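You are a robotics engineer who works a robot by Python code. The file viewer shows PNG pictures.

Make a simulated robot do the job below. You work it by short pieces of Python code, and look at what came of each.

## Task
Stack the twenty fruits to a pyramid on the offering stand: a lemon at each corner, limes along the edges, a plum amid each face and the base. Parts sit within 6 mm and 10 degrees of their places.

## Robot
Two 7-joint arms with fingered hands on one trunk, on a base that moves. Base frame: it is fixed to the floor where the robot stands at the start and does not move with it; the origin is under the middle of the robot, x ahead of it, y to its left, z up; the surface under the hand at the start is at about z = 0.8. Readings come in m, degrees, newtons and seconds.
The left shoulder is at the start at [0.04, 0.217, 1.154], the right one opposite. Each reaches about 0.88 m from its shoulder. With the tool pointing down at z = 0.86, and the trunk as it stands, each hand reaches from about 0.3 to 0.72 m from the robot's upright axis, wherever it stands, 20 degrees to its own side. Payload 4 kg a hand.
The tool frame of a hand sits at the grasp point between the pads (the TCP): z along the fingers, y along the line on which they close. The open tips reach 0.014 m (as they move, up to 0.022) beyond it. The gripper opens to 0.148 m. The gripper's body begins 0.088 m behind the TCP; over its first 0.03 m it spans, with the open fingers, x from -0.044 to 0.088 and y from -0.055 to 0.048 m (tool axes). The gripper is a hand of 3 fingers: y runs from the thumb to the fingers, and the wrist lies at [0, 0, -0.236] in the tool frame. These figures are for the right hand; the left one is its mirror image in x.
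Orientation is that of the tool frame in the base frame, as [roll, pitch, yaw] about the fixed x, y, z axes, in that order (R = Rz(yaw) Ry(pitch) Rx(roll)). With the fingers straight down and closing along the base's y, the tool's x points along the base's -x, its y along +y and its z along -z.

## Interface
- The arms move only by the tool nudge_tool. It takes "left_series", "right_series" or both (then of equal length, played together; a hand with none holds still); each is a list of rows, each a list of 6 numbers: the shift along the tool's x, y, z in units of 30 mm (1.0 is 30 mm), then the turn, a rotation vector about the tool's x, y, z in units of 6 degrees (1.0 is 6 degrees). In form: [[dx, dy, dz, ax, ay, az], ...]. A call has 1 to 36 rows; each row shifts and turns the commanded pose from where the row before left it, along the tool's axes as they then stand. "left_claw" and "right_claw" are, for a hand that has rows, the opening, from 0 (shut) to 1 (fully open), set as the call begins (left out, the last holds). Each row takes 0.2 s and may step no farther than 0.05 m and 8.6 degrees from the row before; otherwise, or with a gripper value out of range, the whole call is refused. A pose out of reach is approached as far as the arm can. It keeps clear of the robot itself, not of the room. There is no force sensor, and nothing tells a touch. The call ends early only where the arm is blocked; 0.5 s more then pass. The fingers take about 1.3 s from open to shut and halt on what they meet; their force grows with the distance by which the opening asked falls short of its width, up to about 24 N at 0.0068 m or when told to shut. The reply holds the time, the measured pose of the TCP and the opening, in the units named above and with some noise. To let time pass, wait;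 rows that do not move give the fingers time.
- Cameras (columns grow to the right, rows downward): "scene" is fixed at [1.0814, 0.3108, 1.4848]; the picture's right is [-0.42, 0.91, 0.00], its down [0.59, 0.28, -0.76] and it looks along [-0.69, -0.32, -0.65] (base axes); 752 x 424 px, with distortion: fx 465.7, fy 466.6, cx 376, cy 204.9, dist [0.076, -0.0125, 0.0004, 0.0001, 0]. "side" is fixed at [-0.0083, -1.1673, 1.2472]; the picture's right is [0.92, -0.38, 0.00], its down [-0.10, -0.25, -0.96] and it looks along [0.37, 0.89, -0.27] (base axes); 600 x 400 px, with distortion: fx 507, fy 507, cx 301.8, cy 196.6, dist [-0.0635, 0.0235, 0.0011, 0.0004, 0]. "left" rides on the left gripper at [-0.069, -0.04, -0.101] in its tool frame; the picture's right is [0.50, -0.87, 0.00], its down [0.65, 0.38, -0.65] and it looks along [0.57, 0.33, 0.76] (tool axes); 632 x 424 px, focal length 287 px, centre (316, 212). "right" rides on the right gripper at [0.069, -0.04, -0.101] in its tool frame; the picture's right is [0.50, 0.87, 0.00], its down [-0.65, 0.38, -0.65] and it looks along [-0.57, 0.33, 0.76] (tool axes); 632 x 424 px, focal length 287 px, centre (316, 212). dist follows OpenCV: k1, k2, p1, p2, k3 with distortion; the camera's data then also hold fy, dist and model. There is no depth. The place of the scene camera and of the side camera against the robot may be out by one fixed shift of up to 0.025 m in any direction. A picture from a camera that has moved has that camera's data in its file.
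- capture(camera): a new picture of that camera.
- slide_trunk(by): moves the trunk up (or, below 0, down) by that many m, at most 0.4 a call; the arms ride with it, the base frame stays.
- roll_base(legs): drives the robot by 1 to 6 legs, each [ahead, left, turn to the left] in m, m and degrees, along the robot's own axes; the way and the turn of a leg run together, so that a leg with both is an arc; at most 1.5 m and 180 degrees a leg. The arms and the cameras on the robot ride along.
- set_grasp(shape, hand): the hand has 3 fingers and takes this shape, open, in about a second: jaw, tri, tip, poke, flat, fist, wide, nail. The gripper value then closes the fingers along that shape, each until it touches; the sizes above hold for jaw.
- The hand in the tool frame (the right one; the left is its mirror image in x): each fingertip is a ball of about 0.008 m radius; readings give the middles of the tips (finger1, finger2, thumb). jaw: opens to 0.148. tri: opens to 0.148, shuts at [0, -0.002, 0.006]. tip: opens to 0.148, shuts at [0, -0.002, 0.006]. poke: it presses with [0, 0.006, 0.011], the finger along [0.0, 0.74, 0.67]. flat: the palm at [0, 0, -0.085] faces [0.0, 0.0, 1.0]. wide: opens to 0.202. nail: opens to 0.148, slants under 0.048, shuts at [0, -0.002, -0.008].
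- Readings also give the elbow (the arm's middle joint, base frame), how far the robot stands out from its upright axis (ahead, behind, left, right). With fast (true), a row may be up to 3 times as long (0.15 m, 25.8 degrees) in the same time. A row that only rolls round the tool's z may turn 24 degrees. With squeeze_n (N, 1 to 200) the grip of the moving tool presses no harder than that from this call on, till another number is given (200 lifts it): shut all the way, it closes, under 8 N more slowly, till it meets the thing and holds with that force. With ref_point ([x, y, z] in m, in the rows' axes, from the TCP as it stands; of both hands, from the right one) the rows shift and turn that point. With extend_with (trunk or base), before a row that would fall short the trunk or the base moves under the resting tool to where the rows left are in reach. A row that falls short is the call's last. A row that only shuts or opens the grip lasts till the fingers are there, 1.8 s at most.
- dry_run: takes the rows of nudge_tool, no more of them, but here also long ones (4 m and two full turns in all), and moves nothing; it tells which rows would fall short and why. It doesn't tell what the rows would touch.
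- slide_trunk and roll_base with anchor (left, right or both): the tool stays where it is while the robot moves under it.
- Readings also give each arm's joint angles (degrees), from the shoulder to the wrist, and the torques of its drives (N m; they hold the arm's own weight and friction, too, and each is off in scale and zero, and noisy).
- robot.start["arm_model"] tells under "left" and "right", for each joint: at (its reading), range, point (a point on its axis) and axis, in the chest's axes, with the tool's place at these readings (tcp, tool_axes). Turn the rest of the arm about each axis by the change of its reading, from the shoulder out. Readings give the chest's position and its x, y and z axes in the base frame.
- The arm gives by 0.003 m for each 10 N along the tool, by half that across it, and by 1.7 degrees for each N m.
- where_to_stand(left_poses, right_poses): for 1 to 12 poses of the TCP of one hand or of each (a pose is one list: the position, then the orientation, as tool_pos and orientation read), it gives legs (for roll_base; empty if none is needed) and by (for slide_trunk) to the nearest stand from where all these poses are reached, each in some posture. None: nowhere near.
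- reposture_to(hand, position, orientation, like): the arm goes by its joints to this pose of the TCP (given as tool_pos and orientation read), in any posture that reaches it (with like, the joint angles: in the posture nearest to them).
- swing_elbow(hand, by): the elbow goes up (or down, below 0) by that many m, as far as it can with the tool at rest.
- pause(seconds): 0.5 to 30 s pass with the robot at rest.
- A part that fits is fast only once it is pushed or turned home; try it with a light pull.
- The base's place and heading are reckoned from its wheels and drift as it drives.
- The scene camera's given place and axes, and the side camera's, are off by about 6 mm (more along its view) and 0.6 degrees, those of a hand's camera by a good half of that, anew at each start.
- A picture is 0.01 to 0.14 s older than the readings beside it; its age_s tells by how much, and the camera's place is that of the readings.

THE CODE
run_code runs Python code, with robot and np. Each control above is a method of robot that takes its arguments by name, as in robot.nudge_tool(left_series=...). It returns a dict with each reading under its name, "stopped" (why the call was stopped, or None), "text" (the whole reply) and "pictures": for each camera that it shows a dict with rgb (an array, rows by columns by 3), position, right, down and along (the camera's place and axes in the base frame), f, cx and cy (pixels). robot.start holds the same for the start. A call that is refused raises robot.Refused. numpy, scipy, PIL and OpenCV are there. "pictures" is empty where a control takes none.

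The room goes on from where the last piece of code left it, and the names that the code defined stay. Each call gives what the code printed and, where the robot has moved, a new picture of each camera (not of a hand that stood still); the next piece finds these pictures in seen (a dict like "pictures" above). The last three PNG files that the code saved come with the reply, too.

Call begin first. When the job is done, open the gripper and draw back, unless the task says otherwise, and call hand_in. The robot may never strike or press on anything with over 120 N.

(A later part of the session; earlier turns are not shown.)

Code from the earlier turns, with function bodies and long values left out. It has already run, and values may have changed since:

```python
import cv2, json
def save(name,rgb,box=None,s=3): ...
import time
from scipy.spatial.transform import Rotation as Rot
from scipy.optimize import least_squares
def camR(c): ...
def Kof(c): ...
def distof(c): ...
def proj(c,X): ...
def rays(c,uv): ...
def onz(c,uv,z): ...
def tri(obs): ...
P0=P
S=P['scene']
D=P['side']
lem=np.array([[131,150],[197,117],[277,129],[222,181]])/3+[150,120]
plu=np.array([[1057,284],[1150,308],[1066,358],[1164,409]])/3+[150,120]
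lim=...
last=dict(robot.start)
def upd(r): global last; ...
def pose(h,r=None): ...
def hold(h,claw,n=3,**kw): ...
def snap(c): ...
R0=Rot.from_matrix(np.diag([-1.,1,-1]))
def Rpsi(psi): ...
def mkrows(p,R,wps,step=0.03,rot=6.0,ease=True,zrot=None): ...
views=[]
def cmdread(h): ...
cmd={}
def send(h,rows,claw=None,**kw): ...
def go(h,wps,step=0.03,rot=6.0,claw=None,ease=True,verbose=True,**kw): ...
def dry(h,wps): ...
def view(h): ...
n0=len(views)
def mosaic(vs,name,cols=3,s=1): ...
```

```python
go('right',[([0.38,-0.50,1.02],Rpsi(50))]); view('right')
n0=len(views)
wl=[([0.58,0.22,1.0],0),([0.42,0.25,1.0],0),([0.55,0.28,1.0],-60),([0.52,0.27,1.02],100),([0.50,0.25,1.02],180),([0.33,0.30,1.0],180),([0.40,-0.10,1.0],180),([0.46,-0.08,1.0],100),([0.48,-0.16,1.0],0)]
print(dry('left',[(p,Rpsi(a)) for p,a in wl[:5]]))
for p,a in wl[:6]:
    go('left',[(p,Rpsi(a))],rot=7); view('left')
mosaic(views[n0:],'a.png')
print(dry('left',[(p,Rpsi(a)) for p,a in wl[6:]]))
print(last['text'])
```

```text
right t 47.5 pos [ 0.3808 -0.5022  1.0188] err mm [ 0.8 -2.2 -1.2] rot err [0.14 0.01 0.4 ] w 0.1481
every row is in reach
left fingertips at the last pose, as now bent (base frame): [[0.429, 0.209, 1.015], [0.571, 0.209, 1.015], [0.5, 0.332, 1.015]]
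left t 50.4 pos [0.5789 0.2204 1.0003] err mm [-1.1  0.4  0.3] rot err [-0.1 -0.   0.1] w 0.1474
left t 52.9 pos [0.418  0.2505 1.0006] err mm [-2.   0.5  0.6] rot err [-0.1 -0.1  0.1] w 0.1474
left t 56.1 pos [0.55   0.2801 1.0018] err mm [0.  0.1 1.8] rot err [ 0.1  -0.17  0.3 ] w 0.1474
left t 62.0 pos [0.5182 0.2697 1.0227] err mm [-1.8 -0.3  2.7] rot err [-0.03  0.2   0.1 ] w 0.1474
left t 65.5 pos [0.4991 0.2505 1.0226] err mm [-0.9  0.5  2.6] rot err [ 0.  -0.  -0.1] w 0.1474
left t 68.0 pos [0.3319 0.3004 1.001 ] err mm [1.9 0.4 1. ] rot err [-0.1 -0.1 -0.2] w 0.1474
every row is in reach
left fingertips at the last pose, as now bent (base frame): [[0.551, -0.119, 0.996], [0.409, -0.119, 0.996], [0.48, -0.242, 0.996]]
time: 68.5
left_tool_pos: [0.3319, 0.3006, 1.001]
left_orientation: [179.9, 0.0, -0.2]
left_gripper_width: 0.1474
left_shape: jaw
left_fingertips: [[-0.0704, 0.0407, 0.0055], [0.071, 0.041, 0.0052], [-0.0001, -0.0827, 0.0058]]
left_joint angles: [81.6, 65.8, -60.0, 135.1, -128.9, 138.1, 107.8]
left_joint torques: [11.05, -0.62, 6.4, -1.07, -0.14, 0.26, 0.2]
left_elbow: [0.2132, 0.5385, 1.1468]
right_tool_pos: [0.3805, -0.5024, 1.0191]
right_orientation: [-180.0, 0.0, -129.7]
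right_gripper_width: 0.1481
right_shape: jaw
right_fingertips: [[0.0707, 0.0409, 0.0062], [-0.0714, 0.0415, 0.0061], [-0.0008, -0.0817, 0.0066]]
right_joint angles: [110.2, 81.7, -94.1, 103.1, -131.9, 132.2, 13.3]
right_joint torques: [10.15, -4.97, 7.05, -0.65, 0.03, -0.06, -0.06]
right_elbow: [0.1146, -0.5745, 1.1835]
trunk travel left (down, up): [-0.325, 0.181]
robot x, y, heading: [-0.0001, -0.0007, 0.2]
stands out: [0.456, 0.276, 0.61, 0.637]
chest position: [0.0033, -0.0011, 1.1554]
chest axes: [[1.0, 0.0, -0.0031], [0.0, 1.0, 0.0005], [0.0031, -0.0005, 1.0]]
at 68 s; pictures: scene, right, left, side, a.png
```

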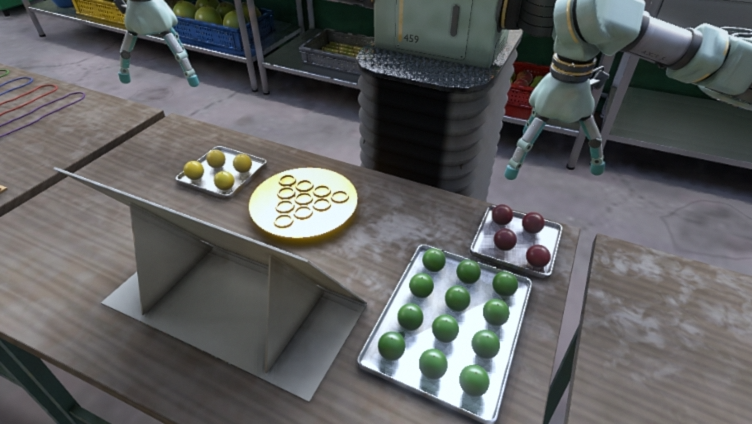

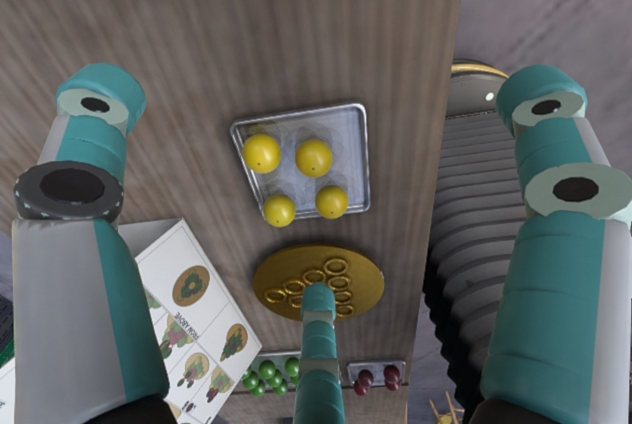

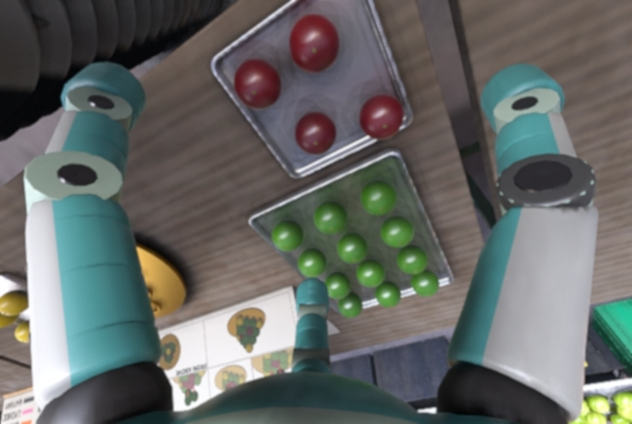

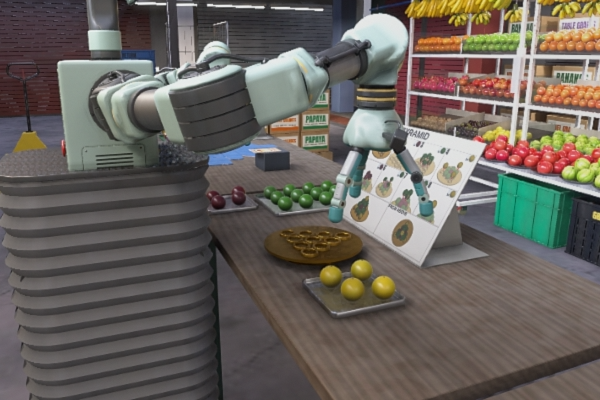

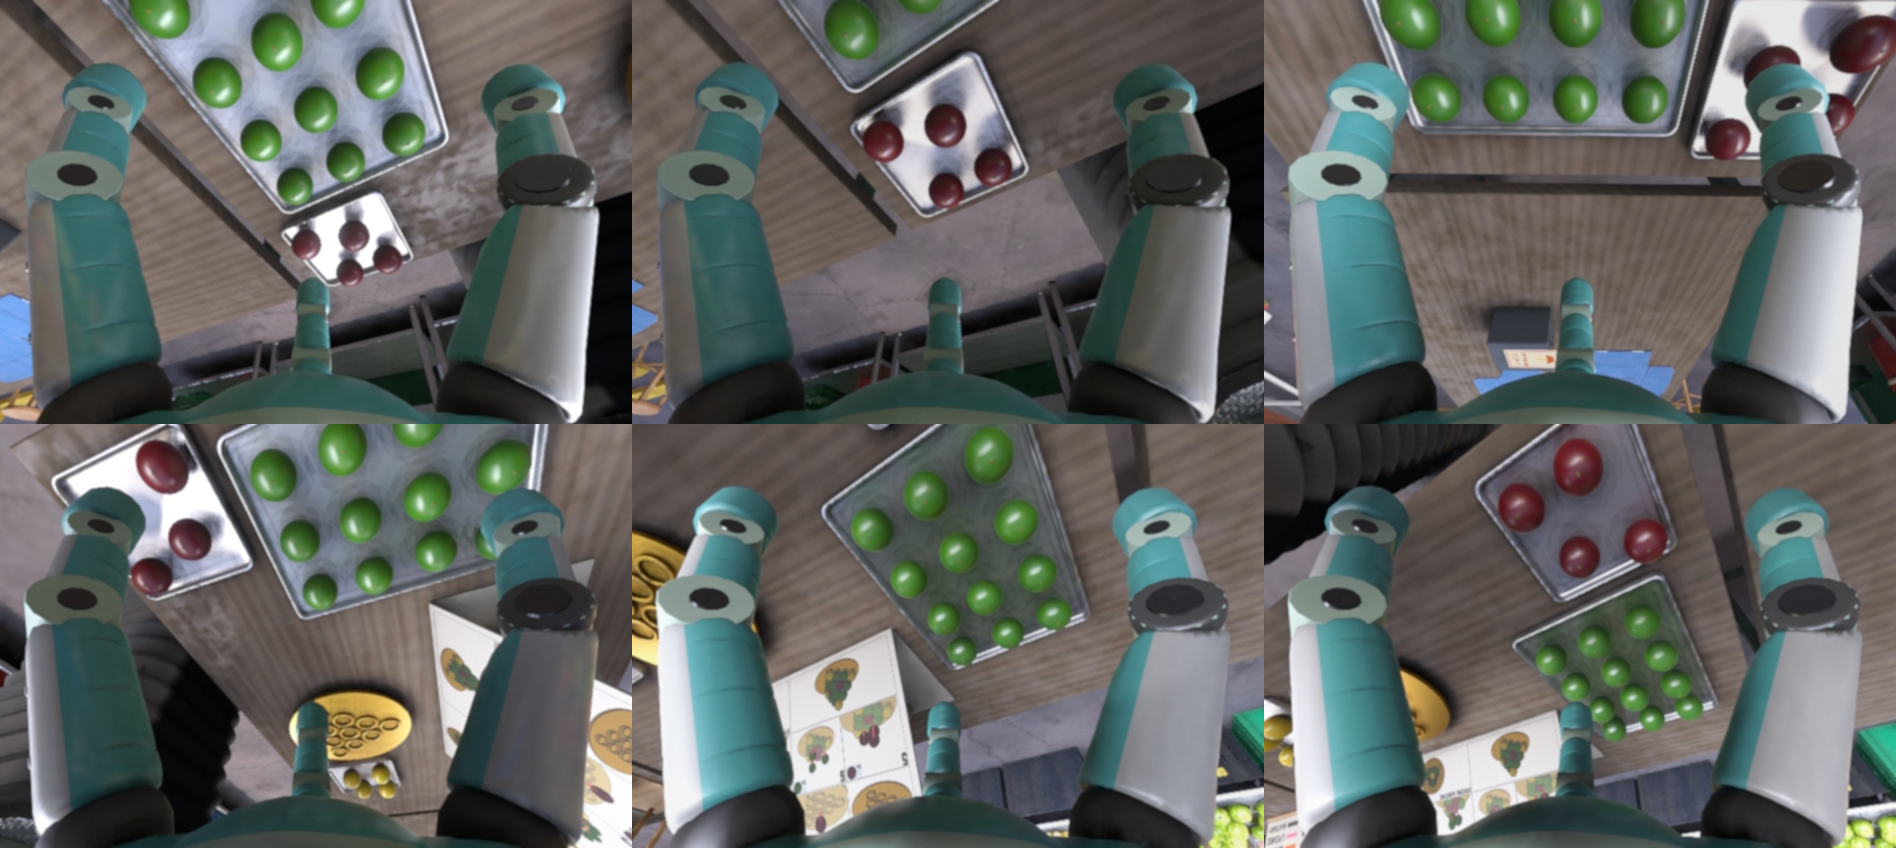

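```python
n0=len(views)
wl=[([0.42,0.05,1.06],210),([0.40,-0.11,1.0],180),([0.45,-0.10,0.98],100),([0.48,-0.16,1.0],10),([0.40,-0.15,0.98],240)]
for p,a in wl:
    go('left',[(p,Rpsi(a))],rot=7); view('left'); print(last['left_joint angles'])
mosaic(views[n0:],'a.png')
save('b.png',views[n0]['pic']['rgb'][::-1,::-1].copy(),(140,0,490,300),4)
```

```text
left t 71.1 pos [0.4188 0.0494 1.0634] err mm [-1.2 -0.6  3.4] rot err [ 0.09  0.05 -0.1 ] w 0.1474
[94.3, 19.0, -67.4, 107.6, -136.1, 145.0, 153.7]
left t 73.7 pos [ 0.3994 -0.1083  1.0017] err mm [-0.6  1.7  1.7] rot err [-0.3  0.1  0. ] w 0.1474
[90.8, -3.6, -75.1, 94.0, -136.4, 131.7, 139.7]
left t 77.1 pos [ 0.4503 -0.099   0.9808] err mm [0.3 1.  0.8] rot err [0.2  0.03 0.  ] w 0.1474
[96.7, -1.3, -86.5, 85.5, -122.0, 115.2, 59.1]
left t 80.9 pos [ 0.4793 -0.1594  1.0018] err mm [-0.7  0.6  1.8] rot err [ 0.08  0.12 -0.1 ] w 0.1474
[104.8, -12.9, -96.1, 63.8, -106.8, 106.5, -38.1]
left t 85.9 pos [ 0.4    -0.1487  0.9816] err mm [0.  1.3 1.6] rot err [ 0.26 -0.15  0.  ] w 0.1474
[107.4, -8.9, -98.1, 86.9, -101.7, 96.6, -146.2]
at 86 s; pictures: scene, left, side, a.png, b.png
```

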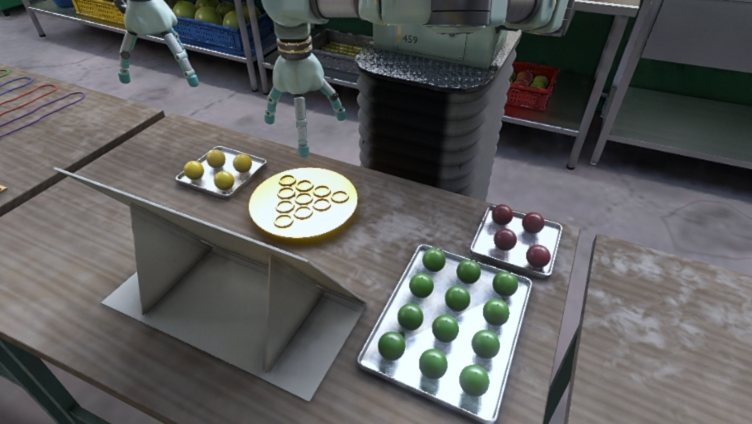

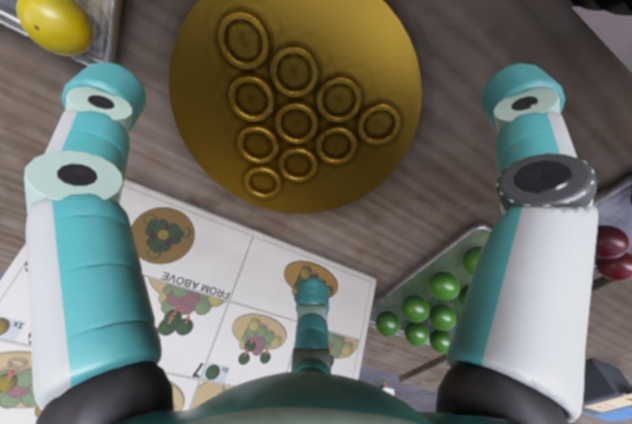

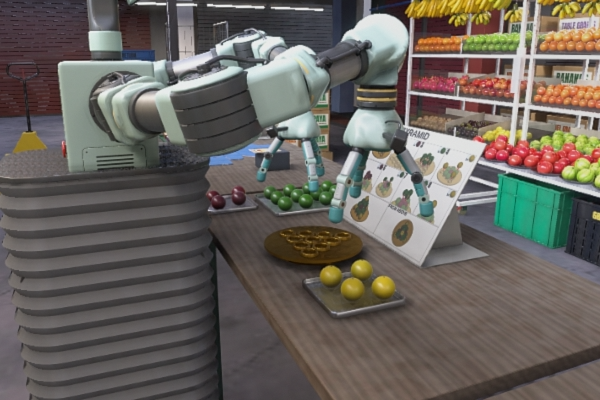

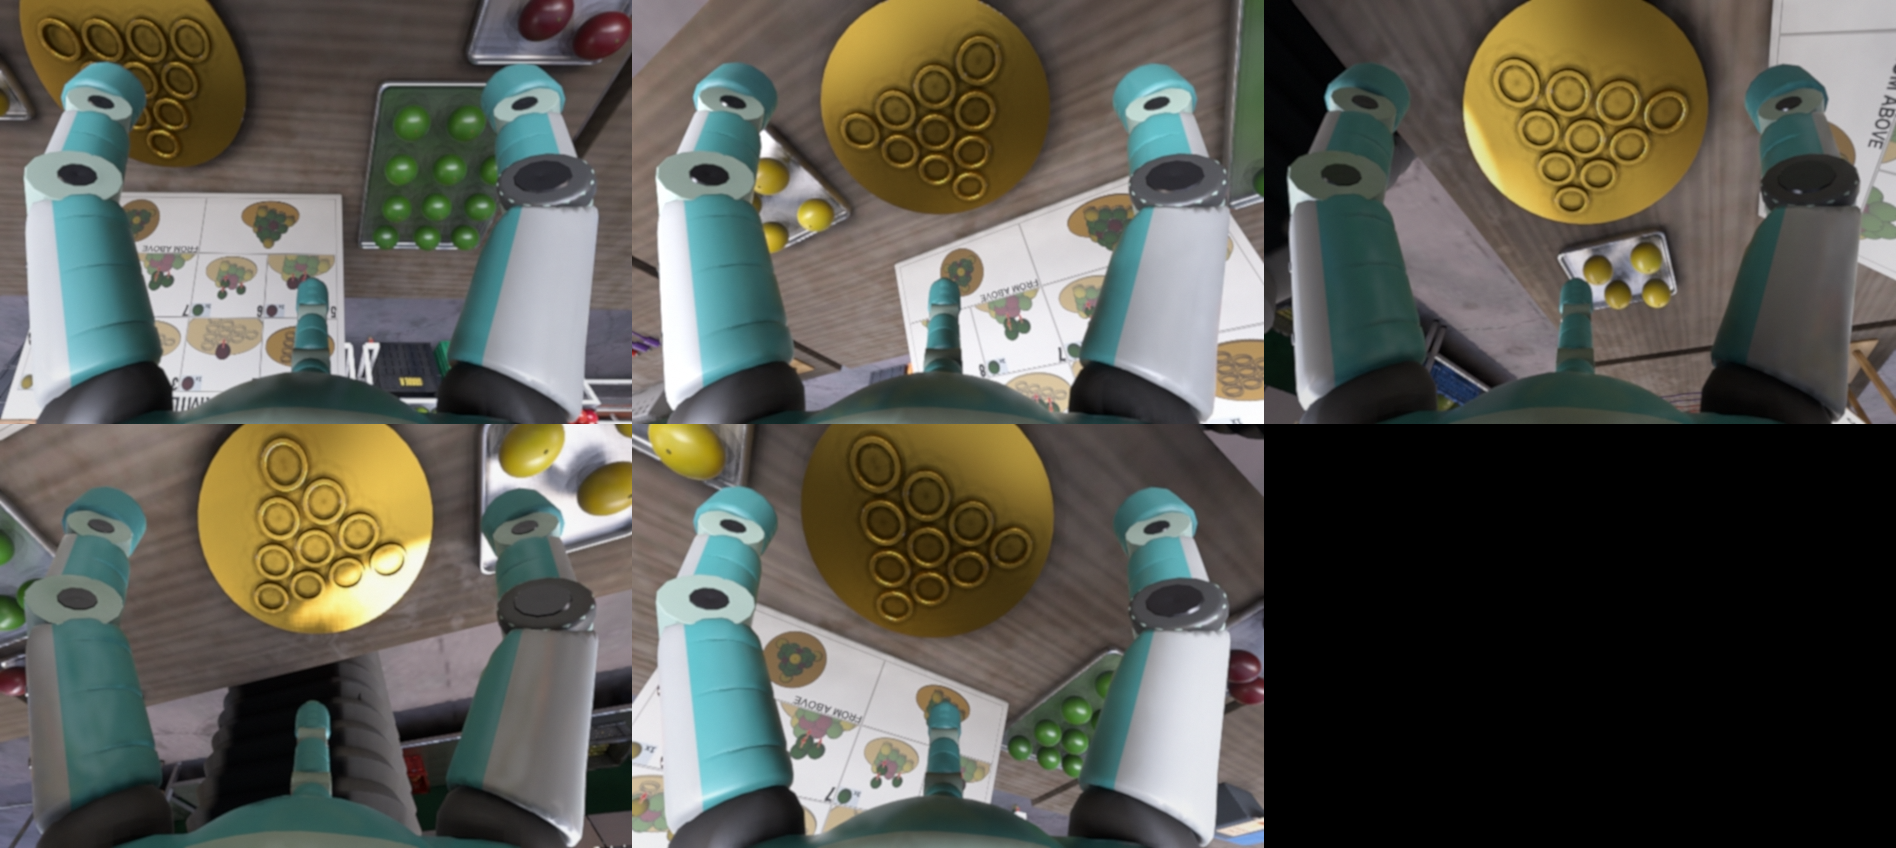

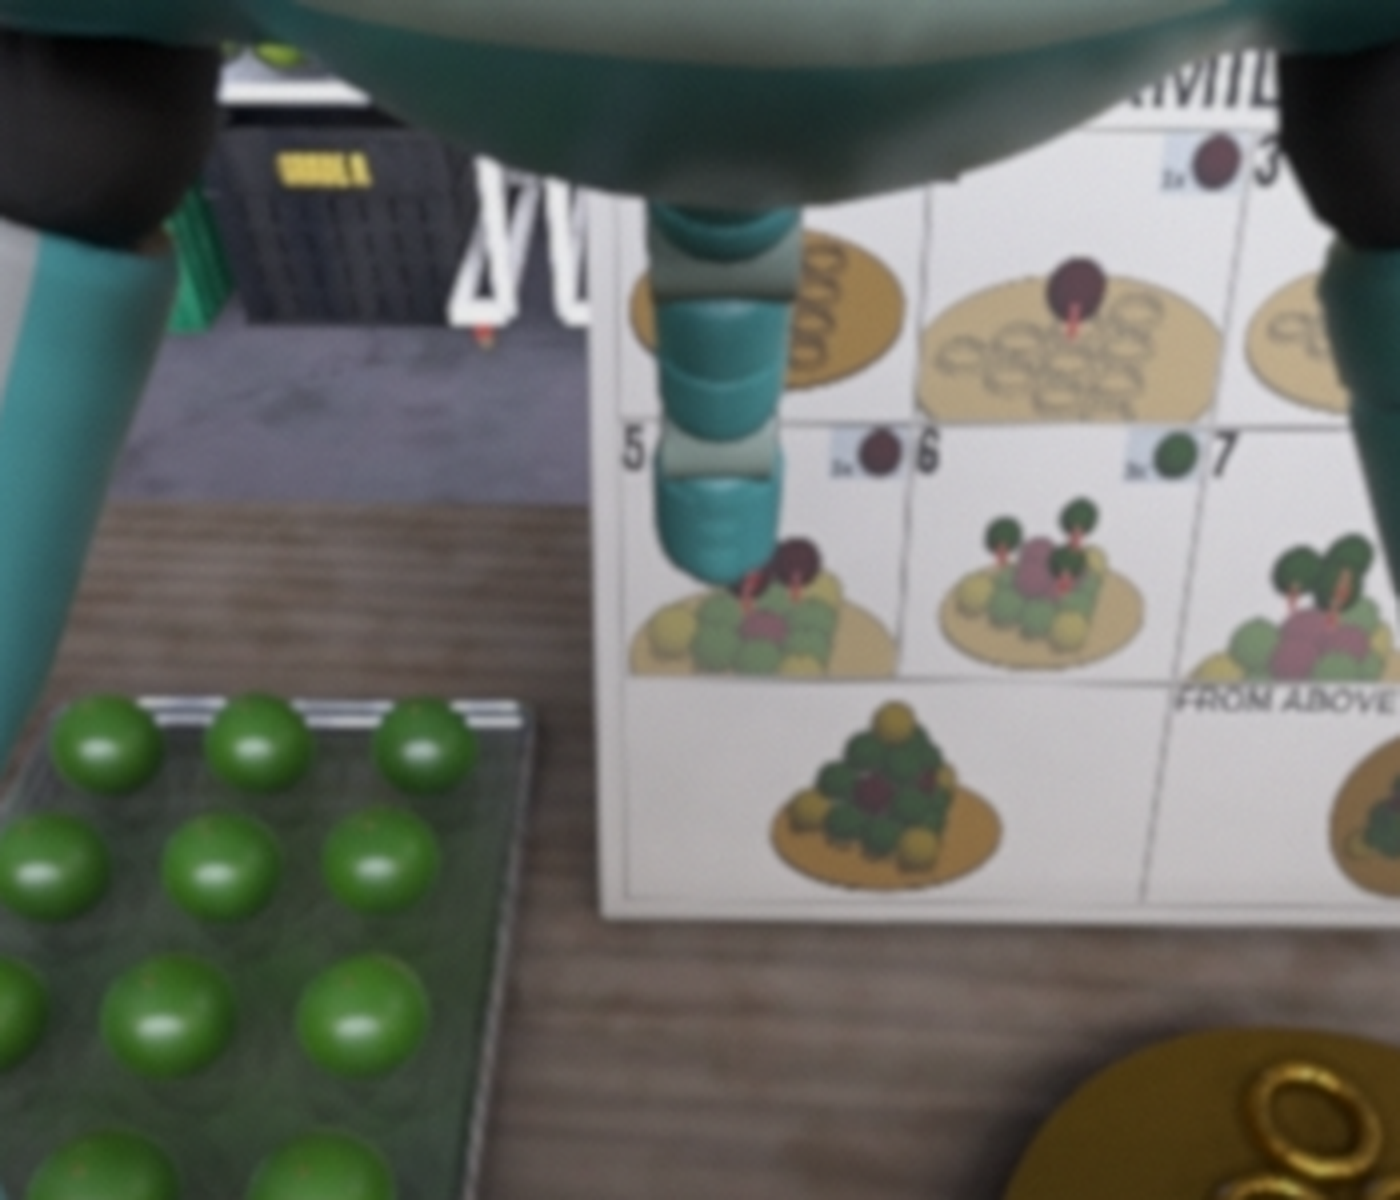

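```python
from scipy.ndimage import map_coordinates, gaussian_filter, gaussian_filter1d
def classmask(rgb,kind):
    hsv=cv2.cvtColor(rgb,cv2.COLOR_RGB2HSV).astype(float); H,Sx,V=hsv[...,0]*2,hsv[...,1]/255,hsv[...,2]/255
    if kind=='lime': return (H>75)&(H<135)&(Sx>0.42)&(V>0.08)
    if kind=='lemon': return (H>40)&(H<66)&(Sx>0.6)&(V>0.2)
    if kind=='plum': return ((H>325)|(H<8))&(Sx>0.35)&(V>0.07)
def basis(d):
    a=np.cross(d,[0.3,0.5,0.81]); a/=np.linalg.norm(a); return a,np.cross(d,a)
def conepts(c,d,al,phis):
    a,b=basis(d)
    al=np.atleast_1d(al)
    v=np.cos(al)[None,:,None]*d+np.sin(al)[None,:,None]*(np.cos(phis)[:,None,None]*a+np.sin(phis)[:,None,None]*b)
    return v
def fitsphere(c,X,r,kind,search=0.8,minfrac=0.5,occl=None):
    """returns dir, half angle, inlier frac, edge pixel pts"""
    rgb=c['rgb'];Hh,Ww=rgb.shape[:2]
    v=X-c['position'];dist=np.linalg.norm(v);d=v/dist;al=np.arcsin(r/dist)
    if d@c['along']<0.4: return None
    uv=proj(c,X)[0]
    if not(-10<uv[0]<Ww+10 and -10<uv[1]<Hh+10): return None
    m=classmask(rgb,kind).astype(np.float32)
    phis=np.linspace(0,2*np.pi,64,endpoint=False)
    def samp(img,V):
        p=proj(c,c['position']+V.reshape(-1,3)); 
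        ok=((p[:,0]>1)&(p[:,0]<Ww-2)&(p[:,1]>1)&(p[:,1]<Hh-2)).reshape(V.shape[:-1])
        return map_coordinates(img,[p[:,1],p[:,0]],order=1,mode='nearest').reshape(V.shape[:-1]),ok
    if search>0:
        a,b=basis(d);best=(-9,d)
        for x in np.linspace(-search,search,11):
            for y in np.linspace(-search,search,11):
                dd=d+al*(x*a+y*b);dd/=np.linalg.norm(dd)
                s,ok=samp(m,conepts(c,dd,np.array([0.6,0.85,1.2])*al,phis[::3]))
                sc=(s[:,0]*ok[:,0]).mean()*0.5+(s[:,1]*ok[:,1]).mean()-(s[:,2]*ok[:,2]).mean()*0.7-0.03*np.hypot(x,y)
                if sc>best[0]: best=(sc,dd)
        d=best[1]
    f=np.log(rgb.astype(np.float32)+12)
    ycc=cv2.cvtColor(rgb,cv2.COLOR_RGB2YCrCb).astype(np.float32)
    for band in (0.3,0.15):
        als=al*np.linspace(1-band,1+band,41)
        V=conepts(c,d,als,phis)
        g=0
        for k,wk in enumerate((1,1.5,1.5)):
            s,ok=samp(ycc[...,k],V); g=g+(wk*gaussian_filter1d(s,1.5,axis=1,order=1,mode='nearest'))**2
        g=np.sqrt(g); idx=g[:,2:-2].argmax(1)+2
        ins,_=samp(m,conepts(c,d,np.array([0.75,0.82])*al,phis))
        good=ok.all(1)&(ins.mean(1)>0.5)&(idx>2)&(idx<38)
        E=V[np.arange(len(phis)),idx][good]
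        if len(E)<minfrac*64: return None
        rng=np.random.default_rng(0);bi=None;tol=0.6/c['f']
        for _ in range(150):
            try: n=np.linalg.solve(E[rng.choice(len(E),3,replace=False)],np.ones(3))
            except: continue
            a2=np.arccos(min(1,1/np.linalg.norm(n)))
            if not 0.8<a2/np.arcsin(r/dist)<1.2: continue
            i=np.abs(np.arccos(np.clip(E@(n/np.linalg.norm(n)),-1,1))-a2)<tol
            if bi is None or i.sum()>bi.sum(): bi=i
        if bi is None or bi.sum()<8: return None
        n=np.linalg.lstsq(E[bi],np.ones(bi.sum()),rcond=None)[0]
        d=n/np.linalg.norm(n); al=np.arccos(1/np.linalg.norm(n))
    if bi.sum()<minfrac*64: return None
    return dict(d=d,al=al,frac=bi.mean()*len(E)/64,uv=proj(c,c['position']+d)[0],E=proj(c,c['position']+E[bi]))
fr={}
for nm,a,kind,off in (('Y',lem,'lemon',[0.003,0.012,0]),('P',plu,'plum',[0.008,0.012,0]),('L',lim,'lime',[0.005,0.012,0])):
    for i,X in enumerate(onz(S,a,0.825)): fr[nm+str(i)]=dict(X=X+off,r=0.022,kind=kind)
for k in ('scene','side'): views.append(dict(cam=k,pic=P0[k],t=0))
def detect_all(camf=lambda v:v['pic'],search=0.8):
    obs=[]
    for vi,v in enumerate(views):
        c=camf(v)
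        for k,f in fr.items():
            o=fitsphere(c,f['X'],f['r'],f['kind'],search)
            if o: o.update(vi=vi,k=k); obs.append(o)
    return obs
t0=time.time();obs=detect_all();print(len(obs),time.time()-t0)
def drawobs(vis,obs,name,camf=lambda v:v['pic']):
    vs=[]
    for vi in vis:
        im=np.ascontiguousarray(views[vi]['pic']['rgb']).copy()
        for o in obs:
            if o['vi']==vi:
                for e in o['E']: im[int(round(e[1])),int(round(e[0]))]=(255,0,255)
                cv2.putText(im,o['k'],tuple(int(x) for x in o['uv']-[8,-3]),0,0.35,(255,255,255),1)
        im2=np.zeros((424,632,3),np.uint8); im2[:im.shape[0],:min(632,im.shape[1])]=im[:,:632]
        vs.append({'pic':{'rgb':im2}})
    mosaic(vs,name)
print([(i,v['cam']) for i,v in enumerate(views)])
drawobs([2,7,8,11,12,15,16,22,23],obs,'a.png')
```

```text
207 34.090826749801636
[(0, 'right'), (1, 'left'), (2, 'right'), (3, 'right'), (4, 'right'), (5, 'right'), (6, 'right'), (7, 'right'), (8, 'right'), (9, 'right'), (10, 'right'), (11, 'left'), (12, 'left'), (13, 'left'), (14, 'left'), (15, 'left'), (16, 'left'), (17, 'left'), (18, 'left'), (19, 'left'), (20, 'left'), (21, 'left'), (22, 'scene'), (23, 'side')]
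at 86 s; pictures: a.png
```

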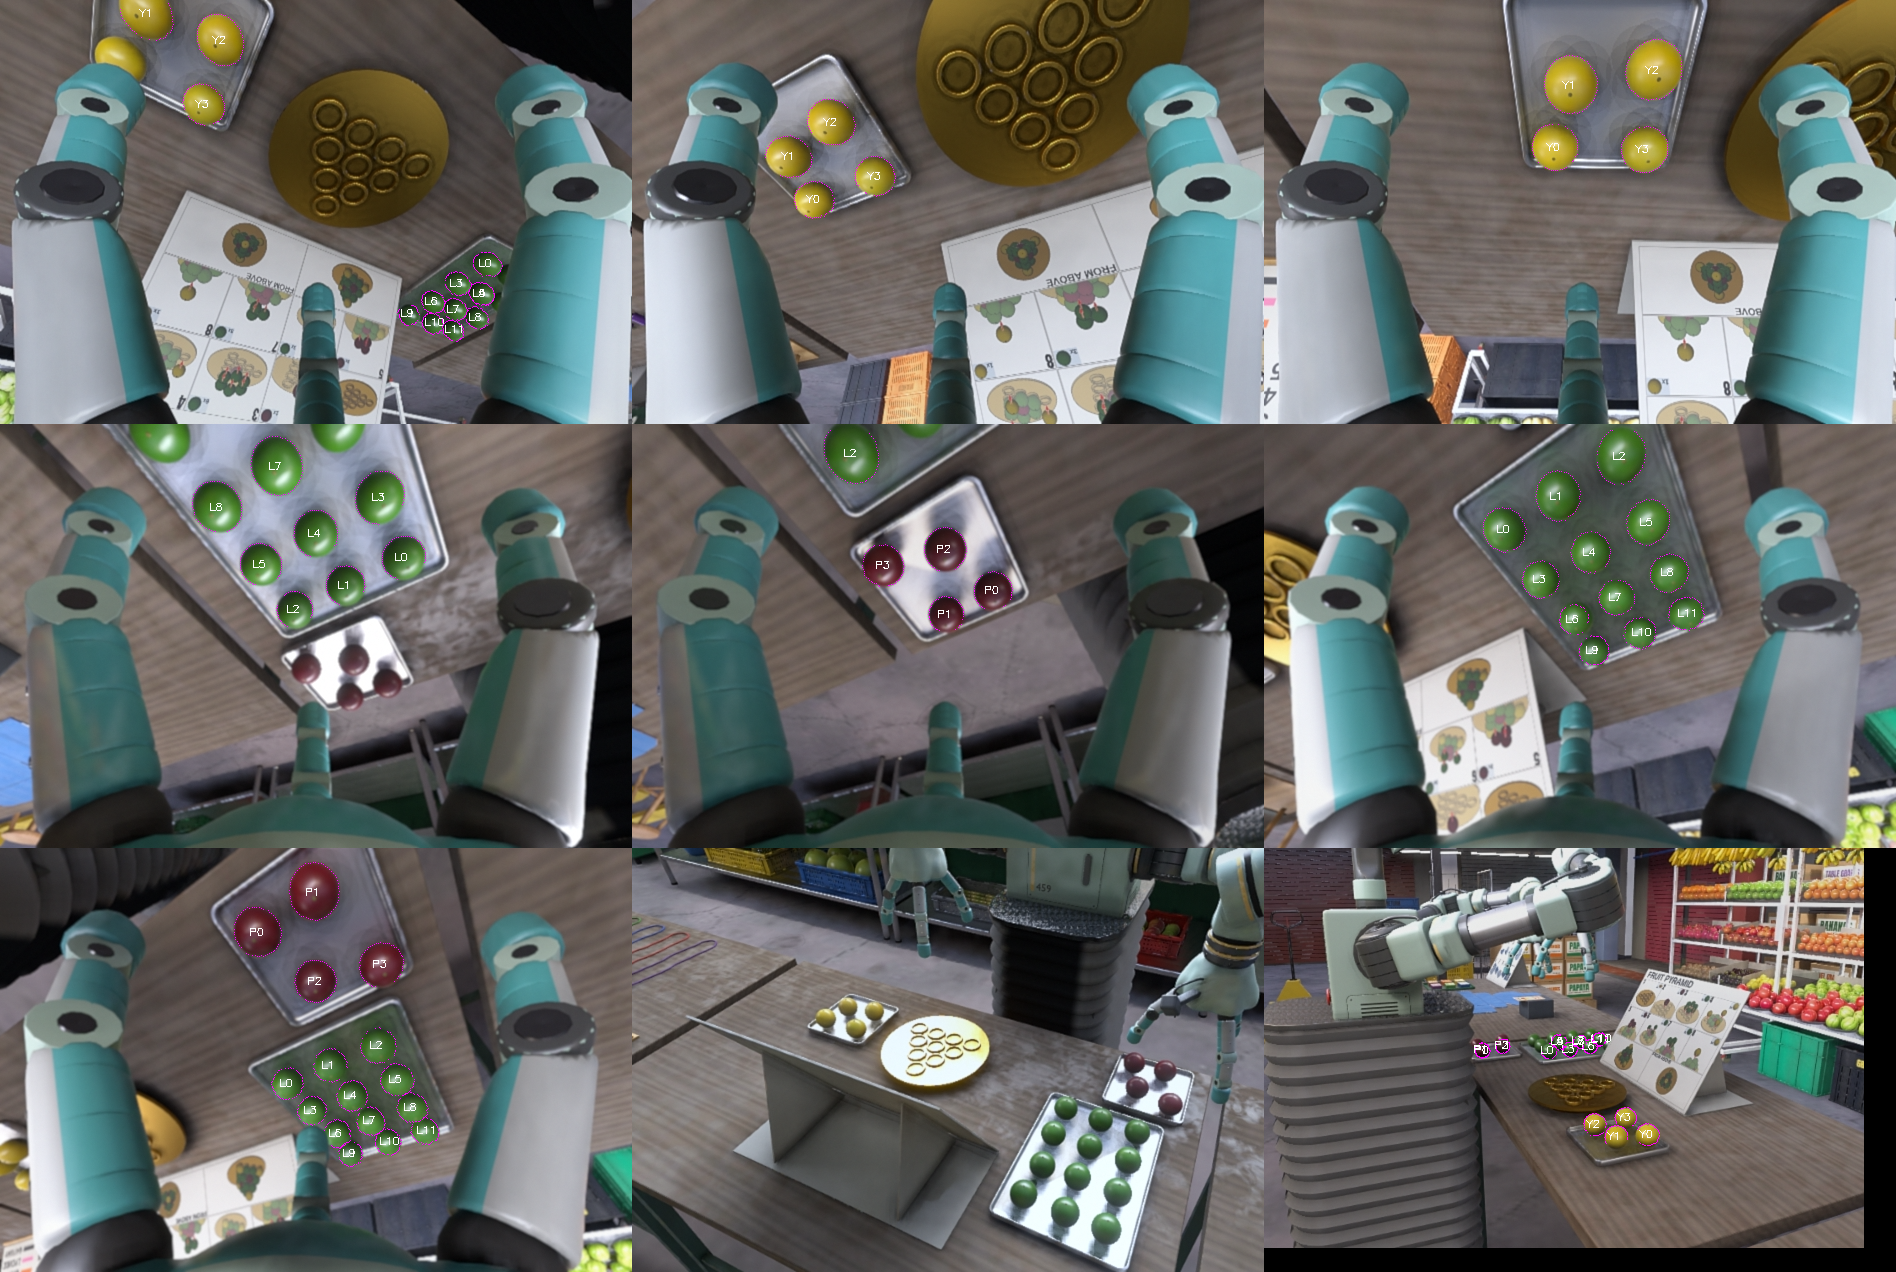

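```python
def corr(c,x):
    c=dict(c); M=camR(c)
    M2=Rot.from_rotvec(x[3:6]).as_matrix()@M
    c['position']=c['position']+M.T@x[:3]; c['right'],c['down'],c['along']=M2
    return c
camnames=['left','right','scene','side']
cal={k:np.zeros(6) for k in camnames}
def bundle(obs,extra=None):
    keys=list(fr)
    for o in obs:
        o['dc']=camR(views[o['vi']]['pic'])@rays(views[o['vi']]['pic'],o['uv'])[0]
    Ms=[camR(v['pic']) for v in views]
    vi=np.array([o['vi'] for o in obs]);ki=np.array([keys.index(o['k']) for o in obs]);ci=np.array([camnames.index(views[o['vi']]['cam']) for o in obs])
    M=np.array(Ms)[vi];C=np.array([v['pic']['position'] for v in views])[vi];F=np.array([v['pic']['f'] for v in views])[vi]
    dc=np.array([o['dc'] for o in obs]);al=np.array([o['al'] for o in obs])
    def res(x):
        cc=x[:24].reshape(4,6);XX=x[24:].reshape(-1,4)
        Y=np.einsum('nij,nj->ni',M,XX[ki,:3]-C)-cc[ci,:3]
        Y=Rot.from_rotvec(cc[ci,3:]).apply(Y);d=np.linalg.norm(Y,axis=1)
        e=(Y/d[:,None]-dc)*F[:,None]; ea=(np.arcsin(XX[ki,3]/d)-al)*F
        pr=cc/np.array([[0.004]*3+[0.007]*3]*2+[[0.02]*3+[0.012]*3]*2)*0.5
        return np.r_[np.c_[e,ea].ravel(),pr.ravel()]
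    x0=np.r_[np.concatenate([cal[k] for k in camnames]),np.concatenate([np.r_[fr[k]['X'],fr[k]['r']] for k in keys])]
    s=least_squares(res,x0,loss='cauchy',f_scale=0.7,x_scale=0.001)
    for i,k in enumerate(camnames): cal[k]=s.x[6*i:6*i+6]
    for i,k in enumerate(keys): fr[k]['X']=s.x[24+4*i:27+4*i];fr[k]['r']=s.x[27+4*i]
    e=res(s.x)[:-24].reshape(-1,4)
    for j in sorted(set(vi)): print(j,views[j]['cam'],(vi==j).sum(),np.median(e[vi==j],0).round(2),np.median(np.linalg.norm(e[vi==j,:3],axis=1)).round(2))
    for k in camnames: print(k,(cal[k][:3]*1000).round(1),np.degrees(cal[k][3:]).round(2))
    for k in keys: print(k,fr[k]['X'],round(fr[k]['r']*2000,2))
bundle(obs)
def cc(v): return corr(v['pic'],cal[v['cam']])
print(proj(S,[fr[k]['X'] for k in ('Y0','P3','L0','L11')]),lem[0],plu[3],lim[0],lim[11])
print(classmask(S['rgb'],'lime').sum(), S['rgb'][380,474])
```

```text
0 right 12 [ 0.    0.1  -0.01 -0.04] 0.16
1 left 4 [-0.32 -0.9  -0.12  0.13] 0.97
2 right 13 [-0.18 -0.03  0.11 -0.09] 0.35
3 right 14 [-0.15 -0.02  0.04 -0.08] 0.33
4 right 7 [ 0.12  0.13 -0.1  -0.17] 0.24
5 right 12 [ 0.31 -0.24  0.17 -0.03] 0.53
6 right 1 [-0.17  0.02  0.08 -0.07] 0.19
7 right 4 [-0.    1.21  0.25 -0.16] 1.23
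8 right 4 [ 0.5  -0.28 -0.14 -0.26] 0.6
9 right 14 [-0.42 -0.08 -0.18 -0.14] 0.77
10 right 15 [ 0.28  0.39 -0.11 -0.04] 0.5
11 left 8 [-0.02  0.11  0.02  0.11] 0.22
12 left 5 [-0.18 -0.14 -0.05  0.04] 0.34
13 left 10 [0.18 0.21 0.14 0.01] 0.39
14 left 12 [0.04 0.33 0.06 0.04] 0.4
15 left 12 [-0.17 -0.33 -0.04  0.02] 0.44
16 left 16 [ 0.65  0.07 -0.1  -0.01] 0.78
17 left 12 [-0.51 -0.24  0.2   0.22] 0.69
18 left 3 [-0.17 -0.25 -0.09  0.17] 0.32
19 left 4 [ 0.06 -0.28  0.05  0.23] 0.35
20 left 1 [ 0.75 -0.07 -0.81  0.08] 1.11
21 left 7 [-0.36  0.84 -0.16  0.19] 0.94
23 side 17 [ 0.01 -0.11  0.   -0.15] 0.31
left [ 3.8  3.2 -1.1] [-0.2   0.3   0.61]
right [0.1 0.6 3.1] [0.06 0.24 0.31]
scene [-0.  0.  0.] [ 0.  0. -0.]
side [-8.3  2.8  1.1] [-0.12 -0.2   0.14]
Y0 [ 0.4588 -0.4248  0.8282] 43.11
Y1 [ 0.4019 -0.4088  0.8274] 42.71
Y2 [ 0.3899 -0.3427  0.8275] 43.07
Y3 [ 0.4603 -0.3389  0.8277] 43.12
P0 [0.3099 0.2522 0.8262] 42.14
P1 [0.3071 0.3136 0.8259] 42.09
P2 [0.378  0.2743 0.8261] 42.11
P3 [0.395  0.3395 0.8253] 42.33
L0 [0.4886 0.1684 0.8266] 42.51
L1 [0.4886 0.234  0.8261] 42.56
L2 [0.4885 0.2996 0.826 ] 42.53
L3 [0.5544 0.1681 0.8263] 42.48
L4 [0.5544 0.234  0.8265] 42.64
L5 [0.5546 0.2997 0.8263] 42.7
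L6 [0.6235 0.1746 0.8267] 42.48
L7 [0.6201 0.2339 0.8269] 42.6
L8 [0.6202 0.2996 0.8269] 42.56
L9 [0.6868 0.1675 0.8258] 42.0
L10 [0.6873 0.2369 0.8264] 42.16
L11 [0.6868 0.3    0.826 ] 42.37
[[202.0193 174.2894]
 [542.6725 259.7653]
 [440.3022 263.7642]
 [481.3502 382.7988]] [193.6667 170.    ] [538.     256.3333] [434. 260.] [474.     380.3333]
1168 [ 69 111  70]
at 86 s; pictures: none, as the robot has not moved
```

```python
def classmask(rgb,kind):
    hsv=cv2.cvtColor(rgb,cv2.COLOR_RGB2HSV).astype(float); H,Sx,V=hsv[...,0]*2,hsv[...,1]/255,hsv[...,2]/255
    sc=rgb.shape[1]==752
    if kind=='lime': return (H>75)&(H<140)&(Sx>(0.22 if sc else 0.4))&(V>0.08)
    if kind=='lemon': return (H>40)&(H<68)&(Sx>(0.35 if sc else 0.6))&(V>0.2)
    if kind=='plum': return ((H>315)|(H<8))&(Sx>(0.2 if sc else 0.3))&(V>0.07)
from scipy.optimize import least_squares
px=np.vstack([lem,plu,lim]);XX=np.array([f['X'] for f in fr.values()])
cal['scene']=least_squares(lambda x:(proj(corr(S,x),XX)-px).ravel(),np.zeros(6)).x
obs=detect_all(cc,0.0); 
obs=[o for o in obs if o['al']*views[o['vi']]['pic']['f']>9.5 or views[o['vi']]['cam']=='side']
print(len(obs)); bundle(obs)
def rectify(c,x0,x1,y0,y1,z,res=0.0004):
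    xs=np.arange(x1,x0,-res);ys=np.arange(y1,y0,-res)
    G=np.stack(np.meshgrid(xs,ys,indexing='ij')+(np.full((len(xs),len(ys)),z),),-1) if isinstance(np.meshgrid(xs,ys),tuple) else np.stack(np.meshgrid(xs,ys,indexing='ij')+[np.full((len(xs),len(ys)),z)],-1)
    p=proj(c,G.reshape(-1,3)).reshape(len(xs),len(ys),2).astype(np.float32)
    return cv2.remap(c['rgb'],p[...,0],p[...,1],cv2.INTER_CUBIC)
ims=[rectify(cc(views[i]),0.36,0.56,-0.245,-0.045,0.835) for i in (0,4,5,7,18,19,20,21,22)]
mosaic([{'pic':{'rgb':i}} for i in ims],'a.png')
```

```text
176
0 right 10 [-0.09  0.12  0.03 -0.04] 0.19
1 left 5 [-0.25 -0.7  -0.08  0.13] 0.7
2 right 6 [-0.26 -0.06  0.03 -0.03] 0.29
3 right 6 [-0.11  0.01 -0.05  0.03] 0.29
4 right 6 [ 0.11  0.2  -0.1  -0.18] 0.24
5 right 11 [ 0.17 -0.1   0.09 -0.03] 0.23
6 right 1 [-0.15 -0.01  0.06 -0.07] 0.16
7 right 4 [ 0.01  1.19  0.24 -0.18] 1.22
8 right 4 [ 0.45 -0.41 -0.16 -0.27] 0.71
9 right 4 [-0.59 -0.29 -0.08  0.  ] 0.65
10 right 4 [0.26 0.34 0.05 0.02] 0.43
11 left 8 [0.05 0.06 0.02 0.1 ] 0.27
12 left 5 [-0.11  0.11  0.01 -0.02] 0.22
13 left 10 [ 0.19  0.24  0.13 -0.03] 0.42
14 left 12 [-0.03  0.28  0.03  0.02] 0.34
15 left 12 [-0.26 -0.41 -0.04  0.06] 0.52
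16 left 16 [ 0.72  0.04 -0.09 -0.02] 0.78
17 left 12 [-0.38 -0.19  0.19  0.11] 0.58
18 left 3 [-0.09 -0.23 -0.09  0.14] 0.3
19 left 3 [ 0.14 -0.17  0.01  0.23] 0.26
20 left 1 [ 0.82 -0.05 -0.87  0.08] 1.2
21 left 6 [-0.33  0.88 -0.17 -0.03] 1.02
22 scene 9 [ 0.02  0.02  0.01 -0.12] 0.18
23 side 18 [0.03 0.01 0.   0.01] 0.31
left [ 3.9  3.3 -1.1] [-0.22  0.32  0.6 ]
right [-0.3  1.3  3.1] [-0.04  0.18  0.29]
scene [11.9  6.9 16. ] [ 0.18 -0.15  0.04]
side [-7.  -0.9 -4.3] [ 0.02 -0.15 -0.12]
Y0 [ 0.4588 -0.4249  0.828 ] 43.06
Y1 [ 0.402  -0.4087  0.8277] 42.69
Y2 [ 0.39   -0.3427  0.8276] 43.14
Y3 [ 0.4604 -0.3389  0.8277] 43.1
P0 [0.3097 0.2522 0.826 ] 42.14
P1 [0.3072 0.3136 0.8261] 41.92
P2 [0.3777 0.2743 0.8264] 42.06
P3 [0.3952 0.3394 0.8259] 42.08
L0 [0.4884 0.1683 0.8265] 42.54
L1 [0.4885 0.2341 0.8263] 42.5
L2 [0.4884 0.2997 0.826 ] 42.62
L3 [0.5544 0.1681 0.8263] 42.69
L4 [0.5544 0.2339 0.8263] 42.64
L5 [0.5546 0.2997 0.8263] 42.55
L6 [0.6237 0.1747 0.8264] 42.63
L7 [0.6202 0.2338 0.8264] 42.64
L8 [0.6202 0.2996 0.8269] 42.33
L9 [0.6865 0.1678 0.8262] 41.92
L10 [0.6874 0.2368 0.8261] 42.26
L11 [0.6865 0.2998 0.8263] 41.83
at 86 s; pictures: a.png
```

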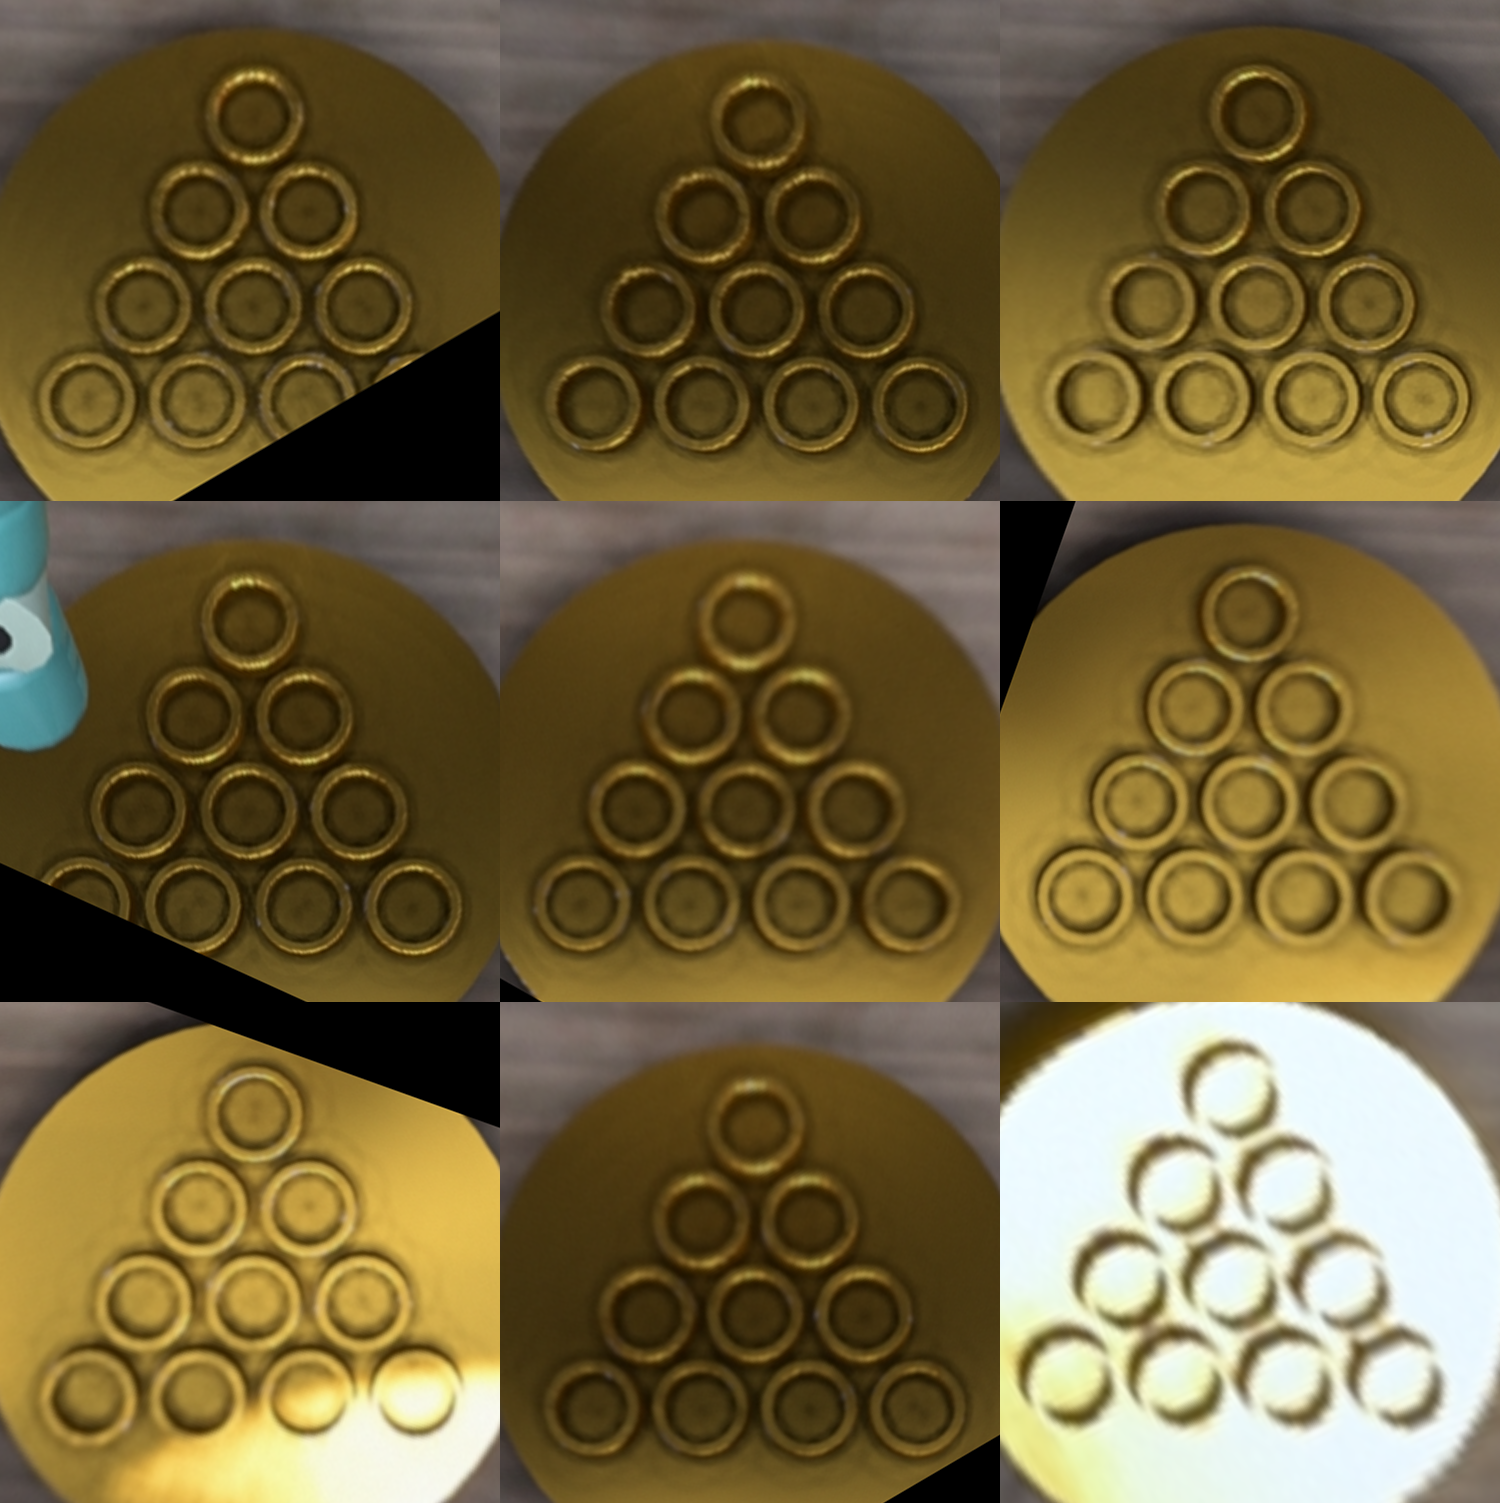

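```python
s_=0.0437
lat=np.array([[-1,-1.5],[-1,-.5],[-1,.5],[-1,1.5],[0,-1],[0,0],[0,1],[1,-.5],[1,.5],[2,0]])*[np.sqrt(3)/2,1]
def ringfind(c,z,C0,s):
    res=0.0004
    im=rectify(c,0.36,0.56,-0.245,-0.045,z,res).astype(np.float32); valid=im.sum(2)>3
    g=np.log(im[...,:2].sum(2)+10)
    yy,xx=np.mgrid[-60:61,-60:61];rr=np.hypot(yy,xx)*res
    T=np.exp(-((rr-0.0157)/0.0017)**2)-0.5*np.exp(-((rr-0.0118)/0.0017)**2)*1.33-0.5*np.exp(-((rr-0.0196)/0.0017)**2)*0.8
    T-=T.mean()
    Rr=cv2.filter2D(g,-1,T.astype(np.float32)); Vv=cv2.erode(valid.astype(np.uint8),np.ones((100,100),np.uint8))
    out={}
    for i,l in enumerate(lat):
        q=C0+l*s; r0=int((0.56-q[0])/res);c0=int((-0.045-q[1])/res)
        w=Rr[r0-20:r0+21,c0-20:c0+21]; a,b=np.unravel_index(w.argmax(),w.shape)
        if Vv[r0+a-20,c0+b-20]: out[i]=np.array([0.56-(r0+a-20)*res,-0.045-(c0+b-20)*res,z])
    return out
robs={i:[] for i in range(10)}
for vi in (0,2,3,4,5,6,7,18,19,20,21):
    c=cc(views[vi]);o=ringfind(c,0.827,np.array([0.4385,-0.146]),s_)
    print(vi,len(o),np.mean([o[i][:2]-lat[i]*s_ for i in o],0))
    for i in o: robs[i].append((c,proj(c,o[i])[0]))
RX=[]
for i in range(10):
    X,e=tri(robs[i]);RX.append(X);print(i,X,np.round(e,1))
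RX=np.array(RX)
f=least_squares(lambda x:((lat@np.array([[np.cos(x[3]),np.sin(x[3])],[-np.sin(x[3]),np.cos(x[3])]]))*x[2]+x[:2]-RX[:,:2]).ravel(),[0.44,-0.146,0.0437,0]);print(f.x,np.degrees(f.x[3]),abs(f.fun).max())
ims=[rectify(cc(views[i]),0.31,0.57,-0.276,-0.016,RX[:,2].mean(),0.0005) for i in (0,4,5,7,18,19,20,22,23)]
mosaic([{'pic':{'rgb':i}} for i in ims],'a.png')
```

```text
0 8 [ 0.4394 -0.1455]
2 10 [ 0.4398 -0.1435]
3 10 [ 0.4398 -0.1437]
4 10 [ 0.4393 -0.1448]
5 10 [ 0.4392 -0.1432]
6 8 [ 0.4365 -0.142 ]
7 8 [ 0.4393 -0.1435]
18 10 [ 0.4397 -0.1458]
19 10 [ 0.4375 -0.1492]
20 9 [ 0.4375 -0.1446]
21 10 [ 0.4384 -0.1457]
0 [ 0.4004 -0.211   0.8284] [0.1 0.1 2.  0.7 2.5 1.4 1.8 3.4 8.9 2.4]
1 [ 0.4008 -0.1679  0.8292] [1.4 0.8 0.8 2.1 2.9 2.9 0.6 2.8 9.5 1.7]
2 [ 0.3999 -0.1231  0.832 ] [0.4 0.4 0.3 1.1 1.2 1.4 1.3 1.7 0.1 1.9]
3 [ 0.3999 -0.0793  0.832 ] [0.8 0.3 0.3 0.9 0.8 1.4 1.6 2.  0.7 2.2]
4 [ 0.4375 -0.1898  0.8316] [1.  0.1 0.2 1.5 1.7 1.3 2.1 1.2 1.3 0.7 1.2]
5 [ 0.4376 -0.1455  0.8322] [0.8 0.3 0.1 1.1 1.3 1.4 2.2 1.2 2.  0.7 1.9]
6 [ 0.4379 -0.1013  0.8315] [0.9 0.  0.3 1.3 0.9 1.5 2.9 1.3 2.  0.8 2. ]
7 [ 0.4761 -0.168   0.8308] [0.6 0.1 0.3 0.5 1.2 2.  1.1 1.2 1.3 1.4]
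8 [ 0.4761 -0.1236  0.831 ] [0.6 0.2 0.1 1.1 1.1 2.  2.  1.  1.8 1.2 1.7]
9 [ 0.5151 -0.1457  0.83  ] [0.5 0.4 0.2 0.3 1.2 2.3 0.7 1.5 1.2]
[ 0.4381 -0.1455  0.0441 -0.0011] -0.0625523961346453 0.0008374310420032893
at 86 s; pictures: a.png
```

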